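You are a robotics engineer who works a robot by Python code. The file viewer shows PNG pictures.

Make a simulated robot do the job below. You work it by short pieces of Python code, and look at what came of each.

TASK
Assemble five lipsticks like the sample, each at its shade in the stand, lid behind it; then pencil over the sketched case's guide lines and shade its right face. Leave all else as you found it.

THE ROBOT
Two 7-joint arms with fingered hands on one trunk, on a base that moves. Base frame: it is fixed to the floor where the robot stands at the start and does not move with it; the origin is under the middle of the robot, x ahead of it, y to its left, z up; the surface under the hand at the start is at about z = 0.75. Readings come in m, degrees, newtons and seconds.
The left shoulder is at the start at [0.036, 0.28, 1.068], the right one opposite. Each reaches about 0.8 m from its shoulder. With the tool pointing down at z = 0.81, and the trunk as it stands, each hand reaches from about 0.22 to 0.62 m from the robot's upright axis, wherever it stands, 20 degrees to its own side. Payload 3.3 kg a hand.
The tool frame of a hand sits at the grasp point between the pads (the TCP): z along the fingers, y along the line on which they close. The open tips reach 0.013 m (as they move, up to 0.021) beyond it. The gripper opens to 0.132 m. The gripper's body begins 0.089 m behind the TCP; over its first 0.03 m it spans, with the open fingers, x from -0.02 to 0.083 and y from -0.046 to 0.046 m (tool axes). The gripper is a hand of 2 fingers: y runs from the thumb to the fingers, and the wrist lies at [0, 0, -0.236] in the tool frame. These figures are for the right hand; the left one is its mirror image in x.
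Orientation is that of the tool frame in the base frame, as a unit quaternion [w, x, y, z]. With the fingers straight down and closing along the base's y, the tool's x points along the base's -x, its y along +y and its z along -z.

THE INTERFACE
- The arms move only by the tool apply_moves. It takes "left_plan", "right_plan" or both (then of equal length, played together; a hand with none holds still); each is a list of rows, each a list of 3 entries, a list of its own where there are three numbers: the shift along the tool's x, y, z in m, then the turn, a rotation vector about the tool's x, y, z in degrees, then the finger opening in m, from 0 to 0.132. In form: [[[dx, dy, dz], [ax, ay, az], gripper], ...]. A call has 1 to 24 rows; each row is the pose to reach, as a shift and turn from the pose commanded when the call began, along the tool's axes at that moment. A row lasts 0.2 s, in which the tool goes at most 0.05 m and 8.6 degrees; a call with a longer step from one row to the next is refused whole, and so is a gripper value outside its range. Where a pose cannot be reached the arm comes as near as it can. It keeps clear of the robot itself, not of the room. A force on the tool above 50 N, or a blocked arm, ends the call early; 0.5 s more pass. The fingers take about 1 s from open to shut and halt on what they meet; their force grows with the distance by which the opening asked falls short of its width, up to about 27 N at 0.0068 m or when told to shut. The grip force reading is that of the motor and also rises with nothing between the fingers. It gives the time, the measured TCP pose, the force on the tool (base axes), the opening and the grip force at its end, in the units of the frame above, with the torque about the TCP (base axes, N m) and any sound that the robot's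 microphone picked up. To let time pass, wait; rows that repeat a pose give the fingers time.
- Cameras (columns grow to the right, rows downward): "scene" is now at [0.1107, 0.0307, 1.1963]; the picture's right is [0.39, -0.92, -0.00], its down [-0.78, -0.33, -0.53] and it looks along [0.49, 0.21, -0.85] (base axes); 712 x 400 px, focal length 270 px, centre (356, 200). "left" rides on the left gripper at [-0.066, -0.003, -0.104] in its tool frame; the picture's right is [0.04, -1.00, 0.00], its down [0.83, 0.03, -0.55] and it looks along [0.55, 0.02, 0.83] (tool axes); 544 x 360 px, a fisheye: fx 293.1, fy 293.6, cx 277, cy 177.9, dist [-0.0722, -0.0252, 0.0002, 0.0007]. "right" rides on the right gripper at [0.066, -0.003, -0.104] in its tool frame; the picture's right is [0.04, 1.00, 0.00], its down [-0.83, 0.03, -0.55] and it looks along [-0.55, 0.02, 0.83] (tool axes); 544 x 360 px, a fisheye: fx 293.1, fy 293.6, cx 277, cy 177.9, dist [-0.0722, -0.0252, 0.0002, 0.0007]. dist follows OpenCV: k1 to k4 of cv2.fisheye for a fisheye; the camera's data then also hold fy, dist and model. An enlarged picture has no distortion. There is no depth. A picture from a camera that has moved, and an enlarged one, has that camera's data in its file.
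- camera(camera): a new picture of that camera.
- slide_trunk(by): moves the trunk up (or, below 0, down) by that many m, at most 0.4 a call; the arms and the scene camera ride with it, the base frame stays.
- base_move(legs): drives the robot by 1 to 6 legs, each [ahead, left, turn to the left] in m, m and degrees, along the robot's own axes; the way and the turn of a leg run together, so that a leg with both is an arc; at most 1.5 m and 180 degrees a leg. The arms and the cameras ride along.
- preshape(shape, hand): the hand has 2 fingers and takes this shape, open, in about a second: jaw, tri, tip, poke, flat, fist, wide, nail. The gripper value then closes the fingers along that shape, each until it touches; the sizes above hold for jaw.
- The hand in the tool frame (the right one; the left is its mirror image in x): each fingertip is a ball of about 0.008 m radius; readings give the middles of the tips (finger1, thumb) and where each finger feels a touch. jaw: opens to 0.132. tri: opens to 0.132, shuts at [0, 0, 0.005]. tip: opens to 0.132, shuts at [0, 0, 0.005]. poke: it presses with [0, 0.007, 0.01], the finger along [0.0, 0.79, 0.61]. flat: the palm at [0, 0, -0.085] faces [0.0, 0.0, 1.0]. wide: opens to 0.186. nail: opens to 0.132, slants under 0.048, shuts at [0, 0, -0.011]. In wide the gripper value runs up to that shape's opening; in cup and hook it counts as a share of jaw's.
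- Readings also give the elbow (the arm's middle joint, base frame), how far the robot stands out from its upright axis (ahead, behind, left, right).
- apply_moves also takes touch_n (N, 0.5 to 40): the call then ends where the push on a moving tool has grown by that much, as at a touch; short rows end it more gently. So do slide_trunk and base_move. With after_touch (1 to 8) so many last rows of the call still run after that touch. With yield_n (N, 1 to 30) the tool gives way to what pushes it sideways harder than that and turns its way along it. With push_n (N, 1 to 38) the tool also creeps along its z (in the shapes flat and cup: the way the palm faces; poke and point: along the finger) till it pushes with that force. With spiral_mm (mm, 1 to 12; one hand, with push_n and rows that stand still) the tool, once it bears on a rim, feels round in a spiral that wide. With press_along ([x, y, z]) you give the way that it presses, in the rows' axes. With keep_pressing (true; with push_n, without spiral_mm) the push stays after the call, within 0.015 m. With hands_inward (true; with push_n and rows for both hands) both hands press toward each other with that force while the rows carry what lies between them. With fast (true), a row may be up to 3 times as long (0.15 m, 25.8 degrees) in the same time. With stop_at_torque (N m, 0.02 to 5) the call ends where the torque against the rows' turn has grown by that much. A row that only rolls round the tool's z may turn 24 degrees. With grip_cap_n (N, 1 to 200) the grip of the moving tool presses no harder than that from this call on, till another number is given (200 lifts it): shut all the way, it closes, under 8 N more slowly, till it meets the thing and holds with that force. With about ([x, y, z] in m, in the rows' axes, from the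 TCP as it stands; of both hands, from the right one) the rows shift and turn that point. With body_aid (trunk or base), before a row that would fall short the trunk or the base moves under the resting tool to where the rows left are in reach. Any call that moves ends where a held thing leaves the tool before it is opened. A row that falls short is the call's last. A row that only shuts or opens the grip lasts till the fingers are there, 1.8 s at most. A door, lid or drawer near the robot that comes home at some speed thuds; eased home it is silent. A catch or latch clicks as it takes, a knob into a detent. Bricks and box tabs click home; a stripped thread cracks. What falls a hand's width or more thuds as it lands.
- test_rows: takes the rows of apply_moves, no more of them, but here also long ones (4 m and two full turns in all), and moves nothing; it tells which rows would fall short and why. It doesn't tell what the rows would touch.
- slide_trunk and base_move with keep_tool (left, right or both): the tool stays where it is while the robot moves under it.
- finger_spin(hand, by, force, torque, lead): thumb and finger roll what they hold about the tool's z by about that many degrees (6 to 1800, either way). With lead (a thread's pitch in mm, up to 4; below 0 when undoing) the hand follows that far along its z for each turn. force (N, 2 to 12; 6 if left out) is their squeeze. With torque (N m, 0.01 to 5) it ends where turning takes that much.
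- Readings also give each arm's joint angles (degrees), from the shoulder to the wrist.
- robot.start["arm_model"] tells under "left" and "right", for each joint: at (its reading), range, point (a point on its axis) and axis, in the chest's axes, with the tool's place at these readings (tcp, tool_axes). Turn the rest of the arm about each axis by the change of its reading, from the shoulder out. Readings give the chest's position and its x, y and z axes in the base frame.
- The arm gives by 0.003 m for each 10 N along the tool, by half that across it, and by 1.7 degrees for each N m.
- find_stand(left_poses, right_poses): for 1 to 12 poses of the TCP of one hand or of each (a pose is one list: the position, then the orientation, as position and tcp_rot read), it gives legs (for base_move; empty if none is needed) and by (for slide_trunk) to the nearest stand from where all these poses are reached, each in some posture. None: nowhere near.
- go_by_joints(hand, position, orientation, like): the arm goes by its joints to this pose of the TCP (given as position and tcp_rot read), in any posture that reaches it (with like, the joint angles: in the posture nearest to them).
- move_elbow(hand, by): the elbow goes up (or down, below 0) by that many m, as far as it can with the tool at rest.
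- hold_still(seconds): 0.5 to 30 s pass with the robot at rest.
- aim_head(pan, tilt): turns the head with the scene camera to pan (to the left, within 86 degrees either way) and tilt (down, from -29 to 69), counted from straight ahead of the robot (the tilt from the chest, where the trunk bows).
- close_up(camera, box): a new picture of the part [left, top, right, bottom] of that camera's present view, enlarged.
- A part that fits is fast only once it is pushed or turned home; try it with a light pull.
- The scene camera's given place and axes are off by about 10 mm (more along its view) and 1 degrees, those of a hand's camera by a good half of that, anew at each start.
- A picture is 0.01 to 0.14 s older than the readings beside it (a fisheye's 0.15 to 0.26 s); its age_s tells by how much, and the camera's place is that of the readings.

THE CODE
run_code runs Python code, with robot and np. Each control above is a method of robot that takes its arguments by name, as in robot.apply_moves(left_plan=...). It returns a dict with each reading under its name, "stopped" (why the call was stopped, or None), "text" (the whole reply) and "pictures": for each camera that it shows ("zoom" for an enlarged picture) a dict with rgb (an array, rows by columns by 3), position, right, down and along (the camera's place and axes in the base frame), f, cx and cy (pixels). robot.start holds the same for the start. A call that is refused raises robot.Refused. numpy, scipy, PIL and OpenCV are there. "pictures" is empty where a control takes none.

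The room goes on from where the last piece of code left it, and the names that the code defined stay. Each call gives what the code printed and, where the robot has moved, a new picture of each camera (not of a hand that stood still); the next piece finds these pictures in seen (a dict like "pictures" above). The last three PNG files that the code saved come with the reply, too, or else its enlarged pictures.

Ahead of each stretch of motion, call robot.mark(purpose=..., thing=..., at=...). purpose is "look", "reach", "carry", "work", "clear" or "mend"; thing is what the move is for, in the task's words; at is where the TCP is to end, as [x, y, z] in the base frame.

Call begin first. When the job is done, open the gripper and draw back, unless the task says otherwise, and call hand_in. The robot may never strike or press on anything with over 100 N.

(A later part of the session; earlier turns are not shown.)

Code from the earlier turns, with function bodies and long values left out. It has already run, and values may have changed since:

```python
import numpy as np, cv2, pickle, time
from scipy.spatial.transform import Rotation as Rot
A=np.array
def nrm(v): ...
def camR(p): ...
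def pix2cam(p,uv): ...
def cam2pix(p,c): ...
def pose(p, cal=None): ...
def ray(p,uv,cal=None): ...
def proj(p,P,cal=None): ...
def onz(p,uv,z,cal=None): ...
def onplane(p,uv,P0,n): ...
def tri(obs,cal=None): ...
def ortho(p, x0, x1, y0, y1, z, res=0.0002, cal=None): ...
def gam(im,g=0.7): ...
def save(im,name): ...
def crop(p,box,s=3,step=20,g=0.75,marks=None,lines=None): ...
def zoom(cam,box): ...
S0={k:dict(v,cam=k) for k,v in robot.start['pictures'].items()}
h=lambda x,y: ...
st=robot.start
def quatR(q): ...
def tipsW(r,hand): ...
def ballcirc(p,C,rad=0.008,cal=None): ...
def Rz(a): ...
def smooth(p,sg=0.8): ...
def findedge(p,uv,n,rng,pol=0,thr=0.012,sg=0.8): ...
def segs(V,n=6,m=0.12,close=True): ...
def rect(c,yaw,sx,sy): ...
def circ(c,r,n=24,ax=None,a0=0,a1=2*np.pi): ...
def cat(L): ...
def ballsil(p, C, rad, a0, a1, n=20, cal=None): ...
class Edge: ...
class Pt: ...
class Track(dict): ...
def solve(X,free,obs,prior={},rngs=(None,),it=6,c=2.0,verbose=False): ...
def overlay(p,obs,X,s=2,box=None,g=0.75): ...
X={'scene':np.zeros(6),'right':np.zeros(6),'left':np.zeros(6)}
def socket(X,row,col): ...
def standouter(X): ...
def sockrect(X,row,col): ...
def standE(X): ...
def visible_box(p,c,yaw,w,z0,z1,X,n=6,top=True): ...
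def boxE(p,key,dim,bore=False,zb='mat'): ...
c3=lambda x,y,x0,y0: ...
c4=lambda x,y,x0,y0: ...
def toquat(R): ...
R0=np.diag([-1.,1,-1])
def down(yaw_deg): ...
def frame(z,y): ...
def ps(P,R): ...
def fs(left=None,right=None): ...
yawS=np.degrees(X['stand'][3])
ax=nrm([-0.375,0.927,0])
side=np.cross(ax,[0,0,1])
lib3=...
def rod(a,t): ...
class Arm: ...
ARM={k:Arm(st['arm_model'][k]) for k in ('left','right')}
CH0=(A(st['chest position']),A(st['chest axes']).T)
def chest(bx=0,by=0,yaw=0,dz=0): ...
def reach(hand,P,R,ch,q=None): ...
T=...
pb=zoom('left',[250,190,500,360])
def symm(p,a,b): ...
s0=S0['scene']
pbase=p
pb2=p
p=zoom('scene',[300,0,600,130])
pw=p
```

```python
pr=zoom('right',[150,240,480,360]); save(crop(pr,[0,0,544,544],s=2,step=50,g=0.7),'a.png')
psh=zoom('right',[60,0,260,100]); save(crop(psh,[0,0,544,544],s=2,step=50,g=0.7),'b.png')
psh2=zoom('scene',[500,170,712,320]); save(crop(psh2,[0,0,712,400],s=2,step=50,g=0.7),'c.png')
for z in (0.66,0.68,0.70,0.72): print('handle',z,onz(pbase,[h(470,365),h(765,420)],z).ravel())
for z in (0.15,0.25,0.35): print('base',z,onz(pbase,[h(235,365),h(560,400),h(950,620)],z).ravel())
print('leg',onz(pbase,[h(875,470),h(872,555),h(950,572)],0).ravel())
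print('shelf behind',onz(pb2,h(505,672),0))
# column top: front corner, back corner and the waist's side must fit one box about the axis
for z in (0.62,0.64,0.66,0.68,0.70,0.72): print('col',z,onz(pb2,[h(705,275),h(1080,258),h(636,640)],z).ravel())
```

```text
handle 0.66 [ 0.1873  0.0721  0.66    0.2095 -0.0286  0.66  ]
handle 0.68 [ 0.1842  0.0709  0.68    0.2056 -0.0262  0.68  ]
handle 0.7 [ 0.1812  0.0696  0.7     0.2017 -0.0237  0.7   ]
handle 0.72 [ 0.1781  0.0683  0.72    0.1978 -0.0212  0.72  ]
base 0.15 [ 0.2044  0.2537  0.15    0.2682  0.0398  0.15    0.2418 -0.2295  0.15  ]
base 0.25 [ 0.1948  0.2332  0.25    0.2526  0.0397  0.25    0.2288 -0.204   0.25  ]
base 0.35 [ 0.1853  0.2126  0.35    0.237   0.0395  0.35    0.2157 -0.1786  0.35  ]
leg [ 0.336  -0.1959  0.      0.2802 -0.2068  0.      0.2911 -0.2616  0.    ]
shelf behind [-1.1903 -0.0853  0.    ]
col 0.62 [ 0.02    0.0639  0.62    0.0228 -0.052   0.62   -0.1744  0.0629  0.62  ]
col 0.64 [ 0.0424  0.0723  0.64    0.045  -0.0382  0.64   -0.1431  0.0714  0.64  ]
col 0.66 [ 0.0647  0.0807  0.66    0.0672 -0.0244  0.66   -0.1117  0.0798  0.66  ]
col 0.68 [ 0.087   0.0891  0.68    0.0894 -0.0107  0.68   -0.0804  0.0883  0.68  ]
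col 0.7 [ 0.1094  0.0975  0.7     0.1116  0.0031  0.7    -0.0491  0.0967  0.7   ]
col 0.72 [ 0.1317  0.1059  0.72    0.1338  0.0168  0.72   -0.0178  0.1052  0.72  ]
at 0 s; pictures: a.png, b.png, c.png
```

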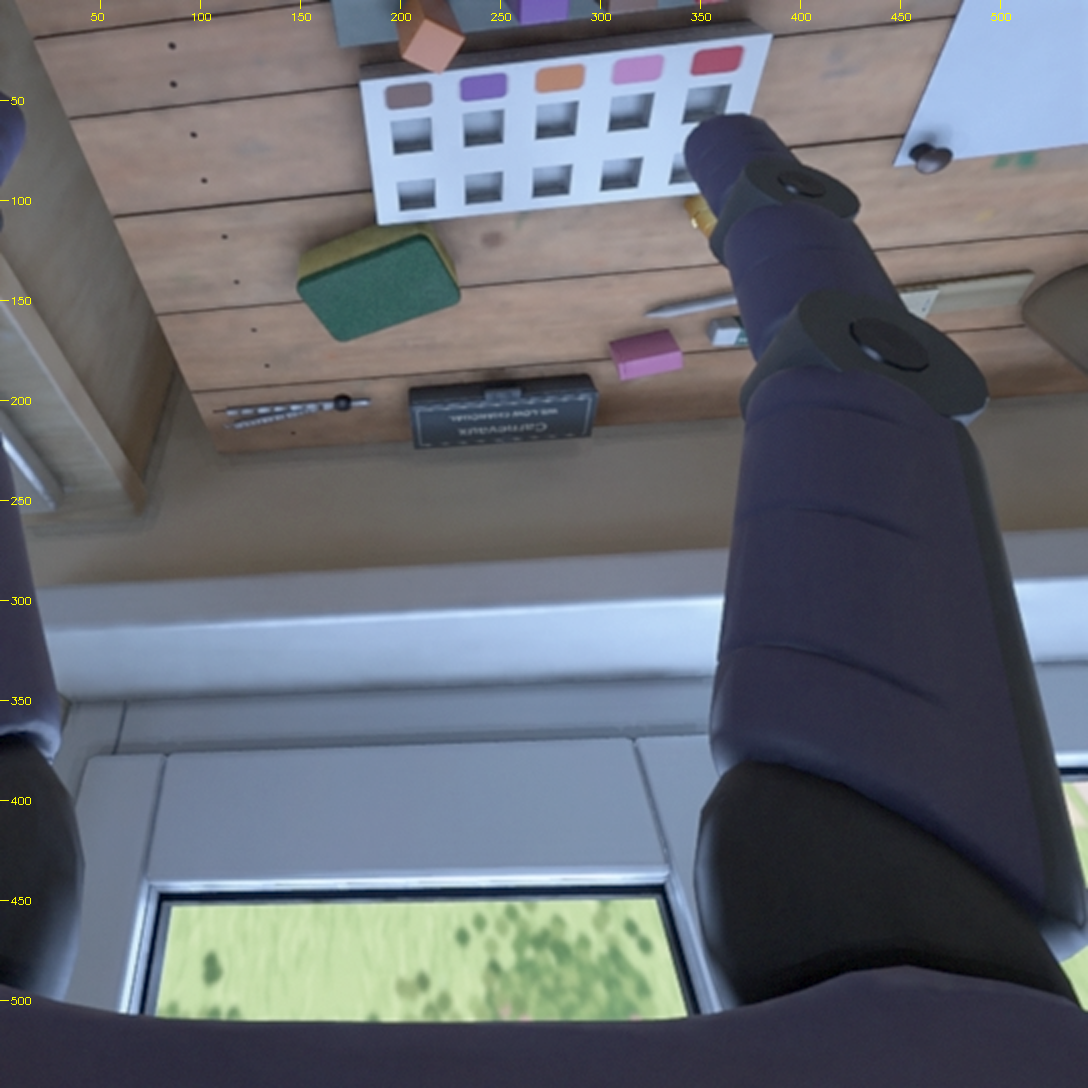

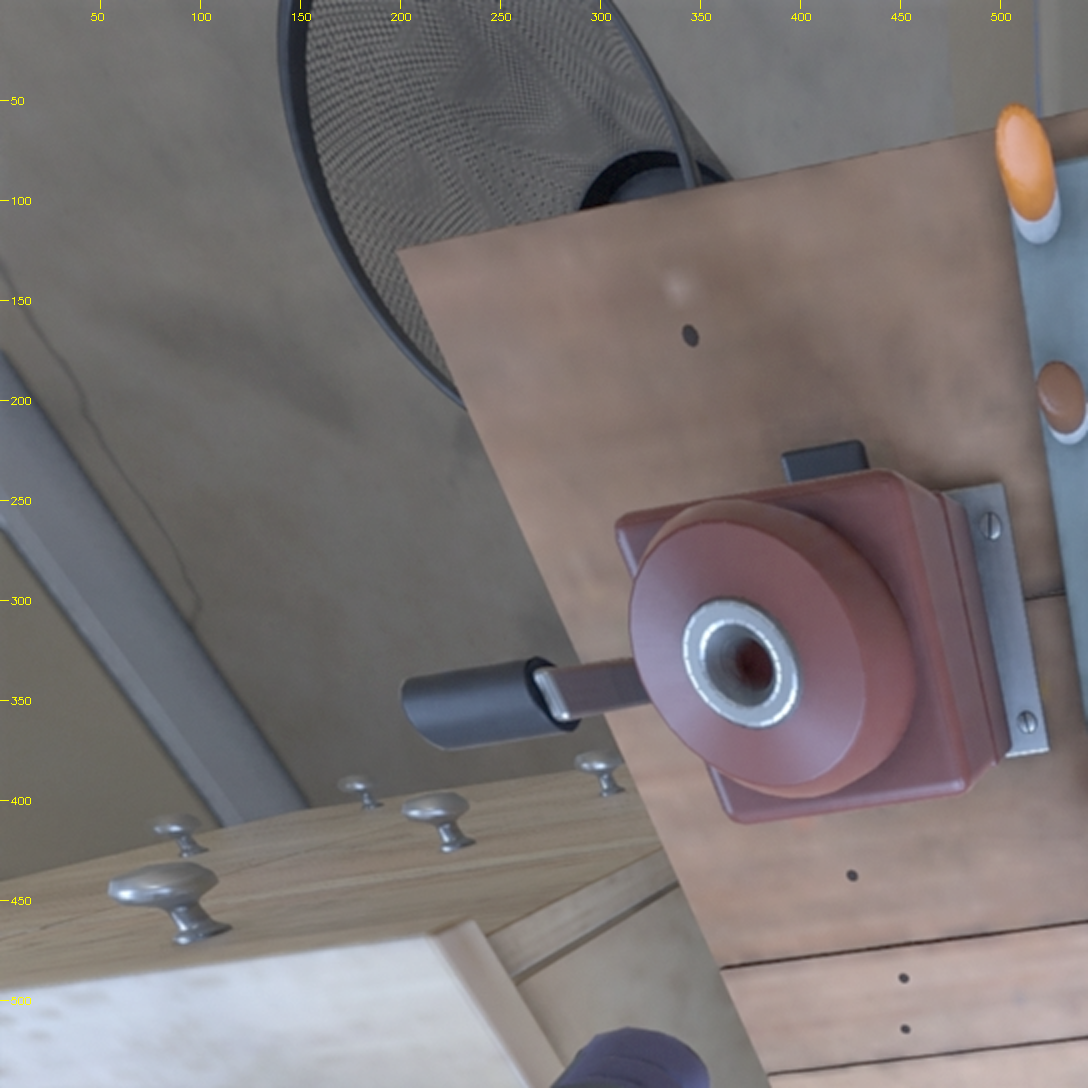

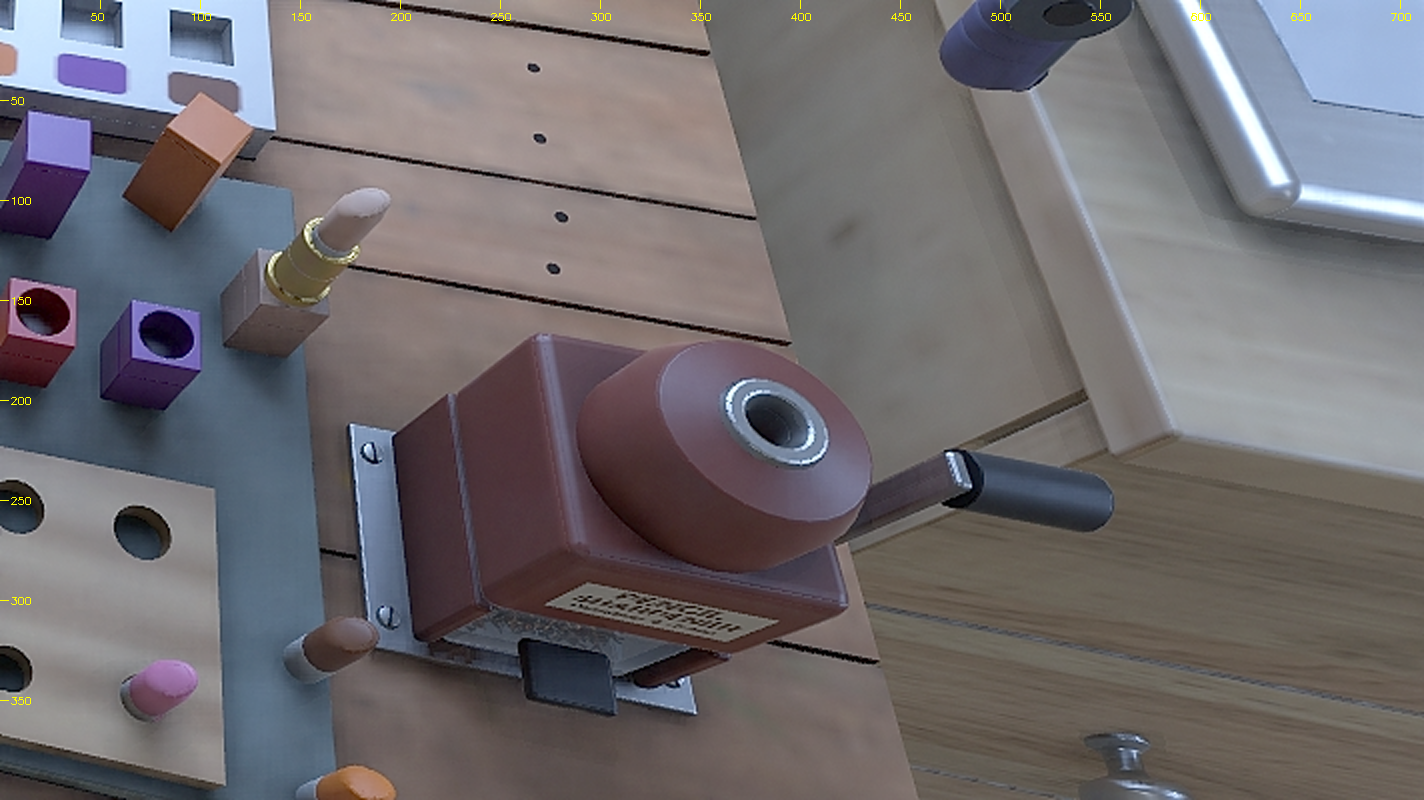

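```python
print('bin bottom',onz(psh,[h(585,205),h(660,152),h(725,182)],0.01).ravel(),'rim',onz(psh,[h(285,50),h(690,170),h(460,405)],0.3).ravel())
print('sharpener top',tri([(psh,h(741,663)),(psh2,h(777,422))]),'corner',tri([(psh,h(892,476)),(psh2,h(576,546))]),tri([(psh,h(962,786)),(psh2,h(542,340))]),'crank',tri([(psh,h(552,693)),(psh2,h(957,470))]))
print('cabinet corner',tri([(psh,h(430,936)),(psh2,h(1176,433))]))
def line2(p,a,b,q,c,d,y):
    def pl(p,a,b):
        o,da=ray(p,a); _,db=ray(p,b); n=nrm(np.cross(da[0],db[0])); return n,n@o
    n1,d1=pl(p,a,b); n2,d2=pl(q,c,d)
    return np.linalg.solve(A([n1,n2,[0,1,0]]),[d1,d2,y])
print('sill lower edge',line2(pr,h(60,587),h(720,548),pw,h(0,148),h(1300,278),0.13),'upper',line2(pr,h(60,630),h(720,596),pw,h(0,93),h(1300,216),0.13))
def lean(az_deg,lean_deg,y):
    az=np.radians(az_deg); L=np.radians(lean_deg)
    return frame(-(np.sin(L)*A([np.cos(az),np.sin(az),0])+np.cos(L)*A([0,0,1])),y)
def margin(q,a=ARM['left']):
    m=np.degrees(np.minimum(q-a.lim[:,0],a.lim[:,1]-q)); return m
def qinit(j7): 
    return np.radians([118,25,-118,100,-68,12,j7])
lidaz=np.degrees(np.arctan2(0.927,-0.375))
for ch,nm in [(chest(-0.02,0.11,-45),'A -45'),(chest(-0.01,0.08,-38),'B -38'),(chest(-0.01,0.05,-32),'C -32')]:
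    print(nm)
    TT={k:(P,down(yawS+90)) for k,P in T.items()}
    for L in (30,45,60):
        TT['lid pick %d'%L]=([0.703,0.126,0.762],lean(lidaz,L,[-0.927,-0.375,0]))
        TT['lid place %d'%(90-L)]=(socket(X,1,1)+[0,0,0.025],lean(yawS-90,90-L,-Rz(np.radians(yawS))[:,0]))
        TT['lid place rev %d'%(90-L)]=(socket(X,1,1)+[0,0,0.025],lean(yawS+90,90-L,Rz(np.radians(yawS))[:,0]))
    for k,(P,R) in TT.items():
        best=min([reach('left',P,R,ch,qinit(j7)) for j7 in (30,-130)],key=lambda t:round(t[1],4))
        q,e,J=best
        print('  %-18s'%k,'%.4f'%e,np.degrees(q).round(0),'elbow',J[3].round(2),'m',margin(q).min().round())
```

```text
bin bottom [ 0.0493 -0.6225  0.01    0.0145 -0.5451  0.01    0.0302 -0.492   0.01  ] rim [ 0.0715 -0.6397  0.3     0.1108 -0.4062  0.3     0.2317 -0.6035  0.3   ]
sharpener top (array([ 0.3468, -0.189 ,  0.8665]), [0.05, 0.05]) corner (array([ 0.313 , -0.1619,  0.8355]), [0.44, 0.44]) (array([ 0.3748, -0.1536,  0.8315]), [0.42, 0.42]) crank (array([ 0.3546, -0.2338,  0.8593]), [0.16, 0.16])
cabinet corner (array([ 0.4359, -0.3421,  0.7984]), [0.03, 0.03])
sill lower edge [0.7811 0.13   0.8606] upper [0.779  0.13   0.8884]
A -45
  case pink          0.0000 [ 117.   34. -114.  140.  -68.    4.   68.] elbow [0.47 0.21 1.16] m 4.0
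  case purple        0.0000 [ 114.   13. -115.   99.  -67.   15.   50.] elbow [0.43 0.11 1.15] m 17.0
  s00                0.0000 [ 117.   49. -118.  114.  -74.    9.   27.] elbow [0.49 0.29 1.13] m 10.0
  s04                0.0000 [ 109.   17. -120.   67.  -72.   23.   15.] elbow [0.45 0.13 1.13] m 12.0
  s04hi              0.0000 [ 123.   14. -127.   67.  -73.   37.   15.] elbow [0.42 0.13 1.19] m 11.0
  s10                0.0000 [ 120.   50. -120.  104.  -76.   13.   16.] elbow [0.49 0.3  1.14] m 8.0
  s14                0.0000 [ 110.   15. -125.   54.  -74.   30.    4.] elbow [0.44 0.12 1.13] m 10.0
  slv0               0.0006 [ 136.   11. -132.  144.  -40.    3.   83.] elbow [0.39 0.14 1.25] m 0.0
  slv2               0.0000 [ 117.   15. -111.  125.  -65.   10.   73.] elbow [0.43 0.13 1.17] m 19.0
  slvfar             0.0000 [ 116.   55. -119.   95.  -77.   11.    4.] elbow [0.49 0.31 1.12] m 7.0
  b purple           0.0292 [ 148.  -19. -147.  144.   -6.   -1.   92.] elbow [0.26 0.08 1.27] m 0.0
  b red              0.0000 [ 117.    7. -109.  135.  -63.    5.   90.] elbow [0.41 0.1  1.17] m 9.0
  b orange           0.0000 [ 113.  -10. -112.   85.  -66.   20.   61.] elbow [0.34 0.04 1.15] m 13.0
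  b brown            0.0000 [ 112.   -5. -113.   85.  -66.   20.   55.] elbow [0.37 0.05 1.15] m 18.0
  lid pick 30        0.0000 [ 89.  71. -93.  72. -54.  11. -18.] elbow [0.48 0.38 1.06] m 30.0
  lid place 60       0.1875 [ 111.    3. -147.   77.  -84.   43.   12.] elbow [0.41 0.08 1.13] m 0.0
  lid place rev 60   0.1186 [ 134.   82. -147.  129.  -23.  -14. -172.] elbow [0.45 0.44 1.09] m 0.0
  lid pick 45        0.0000 [ 76.  80. -91.  82. -29.  15. -16.] elbow [0.46 0.43 1.04] m 55.0
  lid place 45       0.1042 [ 111.    5. -147.   68.  -84.   43.    6.] elbow [0.41 0.09 1.13] m 0.0
  lid place rev 45   0.0513 [ 135.   77. -147.  126.  -31.  -10. -172.] elbow [0.46 0.43 1.1 ] m 0.0
  lid pick 60        0.0000 [ 61.  83. -93.  81.   4.  21. -12.] elbow [0.45 0.45 1.03] m 54.0
  lid place 30       0.0235 [ 111.    6. -147.   59.  -84.   46.   -1.] elbow [0.42 0.09 1.13] m 0.0
  lid place rev 30   0.0000 [ 121.   73. -126.  119.  -48.   -3. -172.] elbow [0.47 0.4  1.1 ] m 0.0
B -38
  case pink          0.0000 [ 117.   29. -114.  139.  -67.    4.   64.] elbow [0.46 0.22 1.16] m 5.0
  case purple        0.0000 [ 114.    8. -114.   98.  -66.   16.   48.] elbow [0.42 0.12 1.15] m 18.0
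  s00                0.0000 [ 116.   43. -118.  111.  -73.   10.   24.] elbow [0.48 0.29 1.14] m 11.0
  s04                0.0000 [ 109.   10. -120.   65.  -71.   25.   13.] elbow [0.43 0.13 1.13] m 13.0
  s04hi              0.0000 [ 122.    7. -127.   65.  -72.   39.   12.] elbow [0.41 0.13 1.19] m 12.0
  s10                0.0000 [ 119.   44. -120.  102.  -74.   14.   13.] elbow [0.47 0.29 1.15] m 10.0
  s14                0.0000 [ 110.    7. -126.   51.  -73.   33.    1.] elbow [0.43 0.11 1.13] m 11.0
  slv0               0.0003 [ 129.   13. -122.  144.  -50.    3.   81.] elbow [0.41 0.16 1.22] m 0.0
  slv2               0.0000 [ 117.   10. -110.  125.  -64.   10.   70.] elbow [0.42 0.13 1.17] m 19.0
  slvfar             0.0000 [ 114.   47. -119.   92.  -75.   13.    1.] elbow [0.48 0.31 1.13] m 9.0
  b purple           0.0307 [ 151.  -23. -146.  144.   -2.   -1.   88.] elbow [0.24 0.08 1.27] m 0.0
  b red              0.0000 [ 117.    3. -108.  136.  -63.    5.   88.] elbow [0.4  0.1  1.17] m 8.0
  b orange           0.0000 [ 113.  -15. -110.   86.  -66.   20.   60.] elbow [0.34 0.04 1.15] m 8.0
  b brown            0.0000 [ 113.  -10. -112.   86.  -66.   20.   54.] elbow [0.36 0.05 1.15] m 13.0
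  lid pick 30        0.0000 [ 91.  62. -95.  67. -54.  13. -21.] elbow [0.47 0.37 1.06] m 30.0
  lid place 60       0.1872 [ 111.   -4. -147.   75.  -84.   43.   10.] elbow [0.39 0.08 1.13] m 0.0
  lid place rev 60   0.1176 [ 129.   71. -147.  124.  -14.   -8. -172.] elbow [0.44 0.43 1.11] m 0.0
  lid pick 45        0.0000 [ 78.  72. -90.  76. -33.  17. -20.] elbow [0.45 0.42 1.04] m 51.0
  lid place 45       0.1051 [ 111.   -2. -147.   66.  -84.   44.    3.] elbow [0.4  0.08 1.13] m 0.0
  lid place rev 45   0.0521 [ 131.   67. -147.  122.  -24.   -6. -172.] elbow [0.45 0.42 1.12] m 0.0
  lid pick 60        0.0000 [ 65.  75. -91.  77.  -4.  24. -16.] elbow [0.43 0.44 1.02] m 56.0
  lid place 30       0.0260 [ 110.   -0. -147.   56.  -84.   46.   -4.] elbow [0.41 0.09 1.12] m 0.0
  lid place rev 30   0.0000 [ 127.   63. -137.  117.  -38.    1. -172.] elbow [0.46 0.39 1.13] m 0.0
C -32
  case pink          0.0000 [ 117.   29. -114.  137.  -67.    5.   57.] elbow [0.45 0.23 1.16] m 7.0
  case purple        0.0000 [ 114.    5. -114.   98.  -66.   16.   44.] elbow [0.41 0.12 1.15] m 18.0
  s00                0.0000 [ 115.   39. -118.  107.  -72.   11.   18.] elbow [0.45 0.29 1.14] m 12.0
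  s04                0.0000 [ 109.    5. -121.   61.  -71.   27.    8.] elbow [0.42 0.12 1.13] m 13.0
  s04hi              0.0000 [ 122.    2. -128.   61.  -71.   41.    8.] elbow [0.39 0.12 1.19] m 13.0
  s10                0.0000 [ 117.   39. -120.   97.  -73.   16.    8.] elbow [0.45 0.29 1.15] m 11.0
  s14                0.0000 [ 109.    0. -130.   44.  -71.   38.   -3.] elbow [0.4  0.1  1.12] m 13.0
  slv0               0.0001 [ 123.   16. -115.  144.  -59.    4.   75.] elbow [0.42 0.18 1.2 ] m 0.0
  slv2               0.0000 [ 118.    9. -110.  125.  -64.   10.   66.] elbow [0.41 0.14 1.17] m 19.0
  slvfar             0.0000 [ 113.   41. -119.   86.  -74.   15.   -5.] elbow [0.46 0.3  1.13] m 10.0
  b purple           0.0346 [ 150.  -22. -147.  144.   -3.   -1.   81.] elbow [0.25 0.07 1.27] m 0.0
  b red              0.0000 [ 118.    3. -107.  137.  -62.    5.   83.] elbow [0.4  0.12 1.18] m 7.0
  b orange           0.0000 [ 114.  -17. -109.   88.  -65.   19.   58.] elbow [0.33 0.04 1.15] m 6.0
  b brown            0.0000 [ 113.  -12. -111.   87.  -66.   20.   52.] elbow [0.35 0.05 1.15] m 11.0
  lid pick 30        0.0000 [ 92.  52. -97.  56. -55.  19. -27.] elbow [0.45 0.34 1.06] m 29.0
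  lid place 60       0.1904 [ 112.   -8. -147.   74.  -84.   42.    6.] elbow [0.38 0.07 1.13] m 0.0
  lid place rev 60   0.0000 [ 45.  79. -64. 112. -16.   8. 156.] elbow [0.37 0.48 1.02] m 16.0
  lid pick 45        0.0000 [ 81.  63. -91.  67. -36.  22. -24.] elbow [0.43 0.4  1.03] m 48.0
  lid place 45       0.1095 [ 111.   -6. -147.   64.  -84.   43.   -0.] elbow [0.39 0.08 1.13] m 0.0
  lid place rev 45   0.0000 [ 64.  74. -67. 114. -43.   0. 166.] elbow [0.4  0.45 1.02] m 6.0
  lid pick 60        0.0000 [ 69.  67. -90.  68.  -9.  30. -20.] elbow [0.41 0.42 1.01] m 57.0
  lid place 30       0.0324 [ 110.   -5. -147.   53.  -84.   46.   -8.] elbow [0.39 0.09 1.12] m 0.0
  lid place rev 30   0.0000 [ 63.  58. -46. 107. -80.  -8. 172.] elbow [0.43 0.39 1.  ] m 0.0
at 0 s; pictures: none, as the robot has not moved
```

```python
TY=np.arctan2(0.18,0.9836)
def stance(xp,yp,yaw): 
    b=Rz(TY)@A([xp,yp,0]); return chest(b[0],b[1],yaw),b
rng=np.random.default_rng(0)
def bestik(P,R,ch,n=10,hand='left'):
    out=[]
    for i in range(n):
        q0=qinit(rng.uniform(-170,170)) if i<3 else rng.uniform(ARM[hand].lim[:,0],ARM[hand].lim[:,1])
        q,e,J=reach(hand,P,R,ch,q0)
        if e<5e-4: out.append((margin(q,ARM[hand]).min(),np.degrees(q).round(0),J[3].round(2)))
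    out.sort(key=lambda t:-t[0]); return out
xs=Rz(np.radians(yawS))[:,0]
for xp,yp,yaw in [(0,0.1,-55),(0,0.05,-60),(0,0.0,-65),(0,0.05,-75),(0,0.1,-75),(0,0.0,-80)]:
    ch,b=stance(xp,yp,yaw); print('stance',b[:2],yaw)
    for L in (15,22,30):
        for sg in (1,-1):
            R=lean(lidaz-180,L,sg*A([-0.927,-0.375,0]))
            o=bestik([0.706,0.120,0.762],R,ch,8)
            print('   pick',L,sg,'cam side',-R[:,0].round(2),o[:1])
    for L in (75,68,60):
        for az in (yawS+90,yawS+180):
            R=lean(az,L,Rz(np.radians(az-90))[:,0]); 
            o=bestik(socket(X,1,1)+[0,0,0.025],R,ch,8); print('   place',L,round(az),'cam',-R[:,0].round(2),o[:1])
```

```text
.8 ]))]
   place 68 100 cam [ 0.06 -0.37  0.93] [(np.float64(23.688244466789712), array([-31.,  32.,  52., 120., -60.,   8., 134.]), array([0.3 , 0.43, 0.87]))]
   place 68 190 cam [0.37 0.06 0.93] []
   place 60 100 cam [ 0.09 -0.49  0.87] [(np.float64(17.707944395364706), array([  89.,  114., -123.,  126.,   -1.,    6.,  153.]), array([0.4 , 0.47, 1.06]))]
   place 60 190 cam [0.49 0.09 0.87] []
stance [-0.009   0.0492] -60
   pick 15 1 cam side [-0.36  0.9   0.26] [(np.float64(12.210160670004989), array([-54., 135., -12.,  66., -37.,  50.,  10.]), array([0.53, 0.1 , 1.15]))]
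   pick 15 -1 cam side [ 0.36 -0.9  -0.26] [(np.float64(19.78952456464712), array([ 107.,   32.,  116.,   56.,   64.,   42., -101.]), array([0.52, 0.05, 1.11]))]
   pick 22 1 cam side [-0.35  0.86  0.37] [(np.float64(17.53098748004304), array([110.,  33., 129.,  55.,  46.,  58.,  70.]), array([0.52, 0.05, 1.11]))]
   pick 22 -1 cam side [ 0.35 -0.86 -0.37] [(np.float64(22.343541055189817), array([106.,  35., 125.,  47.,  61.,  56., -97.]), array([0.53, 0.06, 1.1 ]))]
   pick 30 1 cam side [-0.32  0.8   0.5 ] [(np.float64(6.437342056036824), array([107.,  33., 141.,  49.,  26.,  71.,  59.]), array([0.52, 0.04, 1.1 ]))]
   pick 30 -1 cam side [ 0.32 -0.8  -0.5 ] [(np.float64(1.9888065868526916), array([  73.,   37.,  -24.,    4.,   62., -108.,  -17.]), array([0.51, 0.04, 1.01]))]
   place 75 100 cam [ 0.04 -0.26  0.97] [(np.float64(20.720920703045234), array([-42.,  20.,  66., 114., -63.,  26., 122.]), array([0.27, 0.38, 0.88]))]
   place 75 190 cam [0.26 0.04 0.97] []
   place 68 100 cam [ 0.06 -0.37  0.93] [(np.float64(19.01277373482735), array([-43.,  23.,  68., 119., -65.,  20., 128.]), array([0.28, 0.39, 0.89]))]
   place 68 190 cam [0.37 0.06 0.93] [(np.float64(0.6655314878396096), array([-10., -22., -10., 143.,  78.,  -9.,  44.]), array([0.13, 0.14, 0.8 ]))]
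   place 60 100 cam [ 0.09 -0.49  0.87] [(np.float64(7.709419940750745), array([ 100.,  139., -122.,  126.,  -22.,   18.,  143.]), array([0.33, 0.44, 1.03]))]
   place 60 190 cam [0.49 0.09 0.87] []
stance [0. 0.] -65
   pick 15 1 cam side [-0.36  0.9   0.26] [(np.float64(27.54295446356337), array([-33., 119., -20.,  74., -52.,  37.,  -5.]), array([0.55, 0.1 , 1.16]))]
   pick 15 -1 cam side [ 0.36 -0.9  -0.26] [(np.float64(30.83513996109639), array([ 114.,   38.,  111.,   73.,   53.,   37., -122.]), array([ 0.54, -0.02,  1.13]))]
   pick 22 1 cam side [-0.35  0.86  0.37] [(np.float64(28.39707655161006), array([109.,  37., 112.,  66.,  56.,  43.,  66.]), array([ 0.54, -0.02,  1.11]))]
   pick 22 -1 cam side [ 0.35 -0.86 -0.37] [(np.float64(21.983137930663638), array([ 106.,   37.,  109.,   64.,   62.,   41., -110.]), array([ 0.54, -0.02,  1.1 ]))]
   pick 30 1 cam side [-0.32  0.8   0.5 ] [(np.float64(21.304469141651737), array([111.,  37., 126.,  65.,  31.,  57.,  54.]), array([ 0.54, -0.03,  1.12]))]
   pick 30 -1 cam side [ 0.32 -0.8  -0.5 ] [(np.float64(0.0), array([-66., 128.,  -3.,  52., -66.,  50., 165.]), array([0.55, 0.02, 1.1 ]))]
   place 75 100 cam [ 0.04 -0.26  0.97] [(np.float64(2.5444437451708134e-14), array([  93.,  147., -140.,  111.,    7.,   47.,  138.]), array([0.33, 0.37, 1.05]))]
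   place 75 190 cam [0.26 0.04 0.97] []
   place 68 100 cam [ 0.06 -0.37  0.93] [(np.float64(1.905858081431886), array([  85.,  145., -136.,  116.,    7.,   40.,  139.]), array([0.34, 0.37, 1.09]))]
   place 68 190 cam [0.37 0.06 0.93] []
   place 60 100 cam [ 0.09 -0.49  0.87] [(np.float64(10.85359661178996), array([-55.,  17.,  81., 118., -71.,  25., 126.]), array([0.28, 0.34, 0.93]))]
   place 60 190 cam [0.49 0.09 0.87] []
stance [-0.009   0.0492] -75
   pick 15 1 cam side [-0.36  0.9   0.26] [(np.float64(37.345759538223966), array([121.,  47., 109.,  76.,  47.,  39.,  54.]), array([ 0.54, -0.01,  1.14]))]
   pick 15 -1 cam side [ 0.36 -0.9  -0.26] [(np.float64(27.230407819249905), array([ 115.,   47.,  105.,   73.,   57.,   35., -119.]), array([ 0.54, -0.02,  1.12]))]
   pick 22 1 cam side [-0.35  0.86  0.37] [(np.float64(29.13538629535957), array([-35., 117., -27.,  67., -55.,  43.,  -6.]), array([0.55, 0.06, 1.14]))]
   pick 22 -1 cam side [ 0.35 -0.86 -0.37] [(np.float64(10.165474771278602), array([-36., 110., -12.,  60., -73.,  34., 162.]), array([0.56, 0.08, 1.12]))]
   pick 30 1 cam side [-0.32  0.8   0.5 ] [(np.float64(27.479209151447986), array([113.,  46., 120.,  65.,  37.,  56.,  58.]), array([ 0.54, -0.03,  1.11]))]
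   pick 30 -1 cam side [ 0.32 -0.8  -0.5 ] [(np.float64(24.915946722683717), array([ 105.,   48.,  113.,   57.,   59.,   52., -106.]), array([ 0.54, -0.02,  1.09]))]
   place 75 100 cam [ 0.04 -0.26  0.97] [(np.float64(12.659314204631206), array([-53.,   6.,  80., 107., -68.,  38., 113.]), array([0.26, 0.33, 0.91]))]
   place 75 190 cam [0.26 0.04 0.97] []
   place 68 100 cam [ 0.06 -0.37  0.93] [(np.float64(11.43289915429535), array([-55.,   6.,  83., 113., -69.,  32., 119.]), array([0.27, 0.34, 0.92]))]
   place 68 190 cam [0.37 0.06 0.93] []
   place 60 100 cam [ 0.09 -0.49  0.87] [(np.float64(9.715489700199214), array([-56.,   8.,  86., 119., -71.,  25., 126.]), array([0.28, 0.34, 0.93]))]
   place 60 190 cam [0.49 0.09 0.87] []
stance [-0.018   0.0984] -75
   pick 15 1 cam side [-0.36  0.9   0.26] [(np.float64(28.690902859045487), array([115.,  45., 111.,  67.,  55.,  41.,  68.]), array([0.53, 0.02, 1.12]))]
   pick 15 -1 cam side [ 0.36 -0.9  -0.26] [(np.float64(16.578169070987563), array([ -43.,  130.,  -49.,   76.,    0.,   49., -148.]), array([0.53, 0.06, 1.17]))]
   pick 22 1 cam side [-0.35  0.86  0.37] [(np.float64(11.841758896809758), array([-54., 133., -48.,  69.,   7.,  56.,  39.]), array([0.53, 0.03, 1.15]))]
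   pick 22 -1 cam side [ 0.35 -0.86 -0.37] [(np.float64(12.556278962588543), array([ -53.,  133.,  -46.,   69.,    4.,   56., -143.]), array([0.53, 0.04, 1.15]))]
   pick 30 1 cam side [-0.32  0.8   0.5 ] [(np.float64(2.8442268732686085), array([-63., 130., -28.,  57., -29.,  65.,  16.]), array([0.53, 0.03, 1.11]))]
   pick 30 -1 cam side [ 0.32 -0.8  -0.5 ] [(np.float64(0.6783063634691733), array([ -65.,  134.,  -47.,   59.,   17.,   65., -130.]), array([0.53, 0.02, 1.12]))]
   place 75 100 cam [ 0.04 -0.26  0.97] [(np.float64(2.5444437451708134e-14), array([  91.,  147., -146.,  116.,   19.,   36.,  142.]), array([0.37, 0.41, 1.06]))]
   place 75 190 cam [0.26 0.04 0.97] []
   place 68 100 cam [ 0.06 -0.37  0.93] [(np.float64(17.034259769180007), array([-49.,   8.,  81., 118., -66.,  23., 126.]), array([0.27, 0.37, 0.9 ]))]
   place 68 190 cam [0.37 0.06 0.93] []
   place 60 100 cam [ 0.09 -0.49  0.87] [(np.float64(7.610721641759765), array([  70.,  139., -136.,  126.,   22.,   22.,  148.]), array([0.41, 0.38, 1.14]))]
   place 60 190 cam [0.49 0.09 0.87] []
stance [0. 0.] -80
   pick 15 1 cam side [-0.36  0.9   0.26] [(np.float64(39.64992031751108), array([129.,  57.,  96.,  80.,  44.,  35.,  43.]), array([ 0.56, -0.05,  1.14]))]
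   pick 15 -1 cam side [ 0.36 -0.9  -0.26] [(np.float64(23.77172806001255), array([ -37.,  123.,  -82.,   83.,   25.,   39., -148.]), array([ 0.56, -0.03,  1.17]))]
   pick 22 1 cam side [-0.35  0.86  0.37] [(np.float64(44.17917302701156), array([125.,  56., 103.,  77.,  38.,  41.,  44.]), array([ 0.56, -0.07,  1.13]))]
   pick 22 -1 cam side [ 0.35 -0.86 -0.37] [(np.float64(22.56931739664119), array([ -42.,  124.,  -73.,   80.,   16.,   44., -149.]), array([ 0.56, -0.05,  1.16]))]
   pick 30 1 cam side [-0.32  0.8   0.5 ] [(np.float64(34.24977939435907), array([109.,  55., 106.,  69.,  50.,  44.,  57.]), array([ 0.56, -0.08,  1.1 ]))]
   pick 30 -1 cam side [ 0.32 -0.8  -0.5 ] [(np.float64(16.58451964797992), array([ -47.,  123.,  -62.,   76.,   -1.,   51., -155.]), array([ 0.56, -0.06,  1.14]))]
   place 75 100 cam [ 0.04 -0.26  0.97] []
   place 75 190 cam [0.26 0.04 0.97] []
   place 68 100 cam [ 0.06 -0.37  0.93] []
   place 68 190 cam [0.37 0.06 0.93] []
   place 60 100 cam [ 0.09 -0.49  0.87] []
   place 60 190 cam [0.49 0.09 0.87] []
at 0 s; pictures: none, as the robot has not moved
```

```python
ys=Rz(np.radians(yawS))[:,1]
def leanC(az,L,cam_az):
    # lean L toward az ; camera side (for the left hand) toward cam_az when upright
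    return lean(az,L,down(cam_az-0)[:,1])
TT={k:(P,down(yawS+90)) for k,P in T.items()}
TT['lid pick']=([0.703,0.126,0.762],leanC(lidaz,25,lidaz))
TT['lid down']=([0.56,0.2,0.762],leanC(5,25,5))
TT['lid regrip']=([0.55,0.2,0.762],leanC(185,60,5))
TT['lid place']=(socket(X,1,1)+[0,0,0.025],leanC(yawS+90,30,yawS+90))
TT['lys pick']=([0.368,0.157,0.758],leanC(100,50,-80))
TT['lys pick b']=([0.368,0.157,0.758],leanC(100,30,100))
TT['lys place']=(socket(X,0,0)+[0,0,0.04],leanC(190,40,190))
TT['lys place b']=(socket(X,0,0)+[0,0,0.04],leanC(190,60,10))
TT['b purple hi']=([0.233,0.092,0.82],down(yawS+90))
for xp,yp,yaw in [(-0.005,0.14,-45),(-0.005,0.12,-40),(-0.015,0.15,-50)]:
    ch,b=stance(xp,yp,yaw); print('stance',b[:2],yaw)
    for k,(P,R) in TT.items():
        q,e,J=min([reach('left',P,R,ch,qinit(j7)) for j7 in (30,-130,130)],key=lambda t:round(t[1],4))
        print('  %-12s'%k,'%.4f'%e,np.degrees(q).round(0),'m',margin(q).min().round())
```

```text
stance [-0.0301  0.1368] -45
  case pink    0.0000 [ 117.   31. -114.  133.  -68.    6.   63.] m 11.0
  case purple  0.0000 [ 112.    9. -116.   89.  -67.   18.   44.] m 17.0
  s00          0.0000 [ 115.   44. -118.  106.  -73.   11.   25.] m 11.0
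  s04          0.0000 [ 107.    9. -124.   51.  -72.   29.    8.] m 12.0
  s04hi        0.0000 [ 120.    5. -134.   52.  -73.   45.    8.] m 11.0
  s10          0.0000 [ 118.   45. -120.   97.  -75.   15.   14.] m 9.0
  s14          0.0000 [ 108.    4. -139.   37.  -68.   46.    2.] m 8.0
  slv0         0.0000 [ 118.   20. -111.  137.  -65.    6.   79.] m 7.0
  slv2         0.0000 [ 117.   13. -112.  117.  -65.   12.   67.] m 19.0
  slvfar       0.0000 [ 114.   49. -120.   88.  -76.   13.    2.] m 8.0
  b purple     0.0006 [ 133.    0. -129.  144.  -38.   -1.   93.] m 0.0
  b red        0.0000 [ 116.    7. -109.  128.  -64.    7.   84.] m 16.0
  b orange     0.0000 [ 112.  -14. -114.   73.  -67.   24.   54.] m 9.0
  b brown      0.0000 [ 111.   -9. -115.   73.  -68.   24.   48.] m 14.0
  lid pick     0.0000 [ 94.  60. -98.  60. -59.  13. -19.] m 25.0
  lid down     0.0000 [ 109.   42. -144.   54.  -75.   56. -126.] m 3.0
  lid regrip   0.0685 [  91.   53. -147.  128.   69. -107.  172.] m 0.0
  lid place    0.0000 [ 95.  70. -93. 113. -58.  -4.   6.] m 26.0
  lys pick     0.0165 [  90.  108. -140.  144.    1.  -14.  140.] m 0.0
  lys pick b   0.0484 [ 40.  91. -59. 144. -42. -20.   4.] m 0.0
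  lys place    0.0000 [ 124.    6. -136.  128.  -78.   -8.  167.] m 5.0
  lys place b  0.0035 [ 116.  -20. -147.  124.  -84.   -5.    9.] m 0.0
  b purple hi  0.0075 [ 162.  -14. -147.  144.   -2.   10.   90.] m 0.0
stance [-0.0265  0.1171] -40
  case pink    0.0000 [ 116.   28. -114.  131.  -68.    6.   60.] m 13.0
  case purple  0.0000 [ 112.    5. -115.   87.  -67.   19.   42.] m 17.0
  s00          0.0000 [ 115.   39. -118.  104.  -72.   12.   22.] m 12.0
  s04          0.0000 [ 107.    2. -126.   46.  -72.   33.    6.] m 12.0
  s04hi        0.0000 [ 119.   -1. -137.   48.  -70.   50.    7.] m 10.0
  s10          0.0000 [ 117.   40. -120.   94.  -74.   16.   12.] m 10.0
  s14          0.0000 [ 108.   -2. -146.   36.  -61.   53.    5.] m 1.0
  slv0         0.0000 [ 118.   18. -111.  136.  -65.    7.   76.] m 8.0
  slv2         0.0000 [ 117.    9. -111.  116.  -65.   12.   65.] m 19.0
  slvfar       0.0000 [ 113.   43. -120.   84.  -75.   15.   -0.] m 9.0
  b purple     0.0001 [ 123.    6. -116.  144.  -54.   -0.   91.] m 0.0
  b red        0.0000 [ 116.    4. -109.  128.  -63.    8.   81.] m 16.0
  b orange     0.0000 [ 112.  -18. -113.   73.  -67.   24.   52.] m 5.0
  b brown      0.0000 [ 111.  -13. -115.   72.  -67.   24.   47.] m 10.0
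  lid pick     0.0000 [ 94.  52. -99.  53. -59.  16. -22.] m 25.0
  lid down     0.0004 [ 103.   31. -147.   40.  -82.   64. -138.] m 0.0
  lid regrip   0.0581 [  91.   50. -147.  127.   69. -105.  172.] m 0.0
  lid place    0.0000 [ 95.  65. -94. 110. -57.  -3.   4.] m 27.0
  lys pick     0.0070 [  56.  100. -111.  144.    8.  -14.  141.] m 0.0
  lys pick b   0.0363 [ 127.   83. -147.  144.  -40.  -20.    5.] m 0.0
  lys place    0.0000 [ 124.    4. -135.  126.  -78.  -10.  164.] m 6.0
  lys place b  0.0000 [ 116.  -22. -147.  123.  -84.   -7.    7.] m 0.0
  b purple hi  0.0056 [ 161.  -13. -144.  144.   -4.   10.   87.] m 0.0
stance [-0.0418  0.1448] -50
  case pink    0.0000 [ 117.   38. -115.  136.  -70.    5.   65.] m 8.0
  case purple  0.0000 [ 113.   16. -116.   93.  -68.   17.   46.] m 16.0
  s00          0.0000 [ 117.   52. -119.  109.  -75.    9.   25.] m 9.0
  s04          0.0000 [ 108.   18. -122.   58.  -73.   26.   11.] m 11.0
  s04hi        0.0000 [ 121.   14. -131.   58.  -75.   40.   10.] m 9.0
  s10          0.0000 [ 120.   53. -121.   99.  -77.   13.   14.] m 7.0
  s14          0.0000 [ 108.   13. -131.   42.  -74.   36.   -1.] m 10.0
  slv0         0.0000 [ 119.   26. -112.  141.  -66.    6.   81.] m 3.0
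  slv2         0.0000 [ 117.   19. -113.  120.  -66.   11.   69.] m 18.0
  slvfar       0.0000 [ 115.   56. -120.   90.  -78.   11.    2.] m 6.0
  b purple     0.0128 [ 144.   -9. -147.  144.  -15.   -2.   92.] m 0.0
  b red        0.0000 [ 116.   12. -111.  131.  -64.    6.   86.] m 13.0
  b orange     0.0000 [ 112.   -7. -114.   79.  -67.   22.   56.] m 16.0
  b brown      0.0000 [ 111.   -2. -115.   79.  -67.   22.   51.] m 17.0
  lid pick     0.0000 [ 93.  67. -96.  63. -60.  12. -19.] m 24.0
  lid down     0.0000 [ 111.   50. -143.   55.  -78.   52. -128.] m 4.0
  lid regrip   0.0740 [  92.   62. -147.  130.   67. -104.  172.] m 0.0
  lid place    0.0000 [ 94.  78. -92. 115. -58.  -4.   6.] m 26.0
  lys pick     0.0162 [  89.  117. -140.  144.   -0.  -11.  138.] m 0.0
  lys pick b   0.0509 [-18. 116. -33. 144.   0. -20.  -4.] m 0.0
  lys place    0.0000 [ 125.   11. -139.  131.  -79.   -9.  170.] m 2.0
  lys place b  0.0179 [ 117.  -14. -147.  128.  -84.   -4.   11.] m 0.0
  b purple hi  0.0214 [ 158.   -7. -147.  144.   -9.   11.   91.] m 0.0
at 0 s; pictures: none, as the robot has not moved
```

```python
def sol(P,R,ch,j7s=(30,-130,130)):
    q,e,J=min([reach('left',P,R,ch,qinit(j7)) for j7 in j7s],key=lambda t:(round(t[1],3),-margin(t[0]).min()))
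    return q,e
def fmt(q,e): return ('%3.0f'%margin(q).min() if e<5e-4 else 'x%.0f'%(e*1000))
TT={k:(T[k],down(yawS+90)) for k in ['case pink','s04','s04hi','s14','slv0','slvfar','b purple','b red','b orange']}
TT['lidp30']=([0.703,0.126,0.762],leanC(lidaz,30,lidaz))
TT['lysp50']=([0.368,0.157,0.758],leanC(100,50,-80))
TT['lysp60']=([0.368,0.157,0.758],leanC(100,62,-80))
print(list(TT))
for yaw in (-30,-36,-42,-48):
  for sx,sy in [(0.15,0.25),(0.16,0.28),(0.18,0.27),(0.18,0.30)]:
    b=A([sx,sy,0])-Rz(np.radians(yaw))@A([0.036,0.28,0]); ch=chest(b[0],b[1],yaw)
    print(yaw,(sx,sy),b[:2].round(3),'xp %.3f'%(b@Rz(TY)[:,0]),[fmt(*sol(P,R,ch)) for P,R in TT.values()])
ch=chest(-0.04,0.08,-42)
for spot in ([0.56,0.2,0.762],[0.6,0.25,0.762],[0.48,0.16,0.762]):
  for phi in (170,185,200,215):
    print(spot,phi,'down',[(L,fmt(*sol(spot,leanC(phi-180,L,phi-180),ch))) for L in (20,30)],'regrip',[(L,fmt(*sol(spot,leanC(phi,L,phi-180),ch)),np.degrees(sol(spot,leanC(phi,L,phi-180),ch)[0][6]).round()) for L in (40,50,60)])
```

```text
['case pink', 's04', 's04hi', 's14', 'slv0', 'slvfar', 'b purple', 'b red', 'b orange', 'lidp30', 'lysp50', 'lysp60']
-30 (0.15, 0.25) [-0.021  0.026] xp -0.016 ['  7', ' 14', ' 13', ' 14', 'x3', ' 10', 'x45', '  4', '  9', ' 30', '  7', ' 15']
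-30 (0.16, 0.28) [-0.011  0.056] xp -0.001 [' 11', ' 14', ' 14', '  5', '  4', ' 11', 'x20', ' 11', '  3', ' 31', '  3', ' 11']
-30 (0.18, 0.27) [0.009 0.046] xp 0.017 ['  5', ' 14', ' 14', ' 13', 'x1', ' 11', 'x36', '  7', '  3', ' 31', '  1', '  9']
-30 (0.18, 0.3) [0.009 0.076] xp 0.022 [' 11', ' 14', ' 15', '  7', '  6', ' 12', 'x5', ' 14', 'x7', ' 32', 'x5', '  7']
-36 (0.15, 0.25) [-0.044  0.045] xp -0.035 ['  7', ' 13', ' 11', ' 13', 'x3', '  8', 'x45', '  4', ' 15', ' 30', '  7', ' 15']
-36 (0.16, 0.28) [-0.034  0.075] xp -0.020 [' 11', ' 13', ' 13', '  4', '  4', '  9', 'x20', ' 10', '  9', ' 31', '  3', ' 11']
-36 (0.18, 0.27) [-0.014  0.065] xp -0.002 ['  5', ' 14', ' 12', ' 12', 'x2', '  9', 'x37', '  7', '  9', ' 31', '  1', '  9']
-36 (0.18, 0.3) [-0.014  0.095] xp 0.004 [' 11', ' 13', ' 14', '  6', '  6', ' 10', 'x6', ' 14', '  3', ' 31', 'x5', '  7']
-42 (0.15, 0.25) [-0.064  0.066] xp -0.051 ['  7', ' 12', '  9', ' 11', 'x4', '  7', 'x46', '  4', ' 19', ' 29', '  7', '  7']
-42 (0.16, 0.28) [-0.054  0.096] xp -0.036 [' 10', ' 12', ' 11', '  4', '  3', '  8', 'x20', ' 10', ' 15', ' 30', '  3', ' 11']
-42 (0.18, 0.27) [-0.034  0.086] xp -0.018 ['  5', ' 13', ' 11', ' 11', 'x2', '  7', 'x37', '  7', ' 15', ' 30', '  1', '  0']
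-42 (0.18, 0.3) [-0.034  0.116] xp -0.013 [' 11', ' 12', ' 12', '  5', '  6', '  9', 'x6', ' 14', '  9', ' 31', 'x5', '  7']
-48 (0.15, 0.25) [-0.082  0.089] xp -0.065 ['  7', ' 11', '  8', ' 10', 'x5', '  5', 'x46', '  4', ' 18', ' 29', '  7', '  7']
-48 (0.16, 0.28) [-0.072  0.119] xp -0.049 [' 10', ' 11', '  9', '  3', '  3', '  6', 'x21', ' 10', ' 17', ' 30', '  3', '  1']
-48 (0.18, 0.27) [-0.052  0.109] xp -0.032 ['  5', ' 12', '  9', ' 10', 'x2', '  5', 'x38', '  6', ' 18', ' 30', '  1', '  0']
-48 (0.18, 0.3) [-0.052  0.139] xp -0.026 [' 11', ' 11', ' 10', '  4', '  6', '  7', 'x6', ' 14', ' 15', ' 31', 'x5', '  7']
[0.56, 0.2, 0.762] 170 down [(20, '  3'), (30, 'x60')] regrip [(40, ' 10', np.float64(-100.0)), (50, '  7', np.float64(-115.0)), (60, '  8', np.float64(99.0))]
[0.56, 0.2, 0.762] 185 down [(20, '  5'), (30, 'x54')] regrip [(40, ' 11', np.float64(142.0)), (50, '  1', np.float64(171.0)), (60, 'x52', np.float64(172.0))]
[0.56, 0.2, 0.762] 200 down [(20, '  5'), (30, 'x25')] regrip [(40, '  0', np.float64(-32.0)), (50, 'x35', np.float64(-23.0)), (60, 'x92', np.float64(-25.0))]
[0.56, 0.2, 0.762] 215 down [(20, '  6'), (30, '  6')] regrip [(40, '  0', np.float64(-23.0)), (50, 'x23', np.float64(-15.0)), (60, 'x84', np.float64(-18.0))]
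[0.6, 0.25, 0.762] 170 down [(20, 'x20'), (30, 'x137')] regrip [(40, ' 18', np.float64(-131.0)), (50, ' 14', np.float64(-154.0)), (60, ' 11', np.float64(161.0))]
[0.6, 0.25, 0.762] 185 down [(20, 'x34'), (30, 'x94')] regrip [(40, '  7', np.float64(-91.0)), (50, ' 15', np.float64(115.0)), (60, ' 15', np.float64(-113.0))]
[0.6, 0.25, 0.762] 200 down [(20, 'x19'), (30, 'x102')] regrip [(40, '  0', np.float64(-57.0)), (50, 'x11', np.float64(-37.0)), (60, 'x59', np.float64(-36.0))]
[0.6, 0.25, 0.762] 215 down [(20, '  3'), (30, 'x72')] regrip [(40, '  0', np.float64(-40.0)), (50, 'x18', np.float64(-27.0)), (60, 'x68', np.float64(-28.0))]
[0.48, 0.16, 0.762] 170 down [(20, '  6'), (30, '  7')] regrip [(40, 'x18', np.float64(137.0)), (50, 'x32', np.float64(172.0)), (60, 'x4', np.float64(-117.0))]
[0.48, 0.16, 0.762] 185 down [(20, '  6'), (30, '  7')] regrip [(40, '  0', np.float64(162.0)), (50, 'x35', np.float64(172.0)), (60, 'x92', np.float64(172.0))]
[0.48, 0.16, 0.762] 200 down [(20, '  7'), (30, '  8')] regrip [(40, '  1', np.float64(1.0)), (50, 'x27', np.float64(11.0)), (60, 'x72', np.float64(20.0))]
[0.48, 0.16, 0.762] 215 down [(20, '  8'), (30, ' 10')] regrip [(40, '  4', np.float64(2.0)), (50, '  0', np.float64(12.0)), (60, 'x50', np.float64(16.0))]
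at 0 s; pictures: none, as the robot has not moved
```

```python
from scipy.spatial.transform import Slerp
def follow(q,seq,ch,step=15,hand='left'):
    # seq: list of (P,R) close enough in turn (<180 deg); returns worst error, least margin, end joints
    a=ARM[hand]; worst=0; mm=99; qs=[]
    for (P0,Ra),(P1,Rb) in zip(seq[:-1],seq[1:]):
        rv=Rot.from_matrix(Rb@Ra.T).as_rotvec(); n=int(max(np.degrees(np.linalg.norm(rv))/step,np.linalg.norm(A(P1)-A(P0))/0.06))+1
        for i in range(1,n+1):
            P=A(P0)+(A(P1)-A(P0))*i/n; R=Rot.from_rotvec(rv*i/n).as_matrix()@Ra
            q,e,J=a.ik(ch[1].T@(P-ch[0]),ch[1].T@R,q,it=24); worst=max(worst,e); mm=min(mm,margin(q,a).min())
            if worst>0.01: return worst,mm,qs
        qs.append(np.degrees(q).round(0))
    return worst,mm,qs
b=A([0.18,0.28,0])-Rz(np.radians(-42))@A([0.036,0.28,0]); ch=chest(b[0],b[1],-42); print(b)
res=[]
t=time.time()
for L1 in (18,28):
  Rp=leanC(lidaz,L1,lidaz); q0,e=sol([0.703,0.126,0.762],Rp,ch,(-20,))
  print('pick',L1,e,np.degrees(q0).round())
  for spot in ([0.54,0.2,0.762],[0.58,0.24,0.762],[0.5,0.3,0.762]):
    for D in (-135,-120,-105,-90,170,185):
      phi=lidaz-180+D
      for L2 in (45,58):
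        seq=[([0.703,0.126,0.762],Rp),((A(spot)+[0.703,0.126,0.8])/2,Rz(np.radians(D/2))@Rp),(spot,Rz(np.radians(D))@Rp),(spot,leanC(phi,L2,phi-180))]
        Rf=leanC(yawS+90,90-L2,yawS+90)
        Rm=leanC(yawS+90+D/2,20-L2/2,yawS+90+D/2)
        seq+=[(A(spot)+[0,-0.04,0.08],Rm),(socket(X,1,1)+[0,0,0.06],Rf)]
        w,mm,qs=follow(q0,seq,ch)
        if w<0.003: print(L1,spot,D,L2,'err %.4f m %.0f'%(w,mm),qs[1:3],qs[-1])
print(time.time()-t)
```

```text
[-0.0341  0.096   0.    ]
pick 18 4.3538971783074365e-16 [  98.   49. -106.   43.  -66.   20.  -27.]
18 [0.54, 0.2, 0.762] -135 45 err 0.0000 m 1 [array([ 115.,   46., -137.,   73.,  -77.,   35., -141.]), array([  88.,   94., -114.,  140.,  -28.,  -57., -147.])] [ 96.  85. -98. 119. -40.   1.  -5.]
18 [0.54, 0.2, 0.762] -120 45 err 0.0010 m 0 [array([ 114.,   50., -134.,   73.,  -78.,   35., -129.]), array([ 113.,   49., -147.,  141.,  -84.,  -61.,  -44.])] [ 96.  85. -98. 119. -40.   1.  -5.]
18 [0.58, 0.24, 0.762] -120 45 err 0.0002 m 0 [array([ 112.,   46., -145.,   55.,  -77.,   45., -144.]), array([  92.,   89., -110.,  134.,  -55.,  -59., -115.])] [ 96.  85. -98. 119. -40.   1.  -5.]
18 [0.58, 0.24, 0.762] -120 58 err 0.0002 m 0 [array([ 112.,   46., -145.,   55.,  -77.,   45., -144.]), array([ 103.,   61., -146.,  134.,  -84.,  -84.,  -52.])] [ 108.   74. -102.  115.  -58.    2.    4.]
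18 [0.58, 0.24, 0.762] -105 45 err 0.0000 m 0 [array([ 112.,   50., -141.,   56.,  -77.,   44., -131.]), array([ 114.,   56., -143.,  131.,  -84.,  -53.,  -48.])] [  98.   85. -100.  119.  -39.    1.   -5.]
18 [0.58, 0.24, 0.762] 170 45 err 0.0000 m 0 [array([ 113.,   47., -132.,   76.,  -84.,   15.,  166.]), array([  95.,  102., -112.,   97.,  -33.,   26.,  146.])] [ 97.  85. -99. 119. -40.   1.  -5.]
18 [0.58, 0.24, 0.762] 170 58 err 0.0000 m 0 [array([ 113.,   47., -132.,   76.,  -84.,   15.,  166.]), array([  96.,  103., -126.,   92.,   -9.,   37.,  149.])] [ 108.   74. -102.  115.  -58.    2.    4.]
pick 28 1.6182608448509883e-16 [ 92.  61. -95.  59. -57.  15. -24.]
28 [0.58, 0.24, 0.762] 170 45 err 0.0000 m 0 [array([ 110.,   34., -144.,   65.,  -84.,   25.,  164.]), array([  98.,  103., -113.,   97.,  -34.,   26.,  146.])] [ 97.  85. -99. 119. -40.   1.  -5.]
28 [0.58, 0.24, 0.762] 170 58 err 0.0000 m 0 [array([ 110.,   34., -144.,   65.,  -84.,   25.,  164.]), array([  98.,  104., -128.,   92.,  -10.,   37.,  148.])] [ 108.   74. -102.  115.  -58.    2.    4.]
34.64419388771057
at 0 s; pictures: none, as the robot has not moved
```

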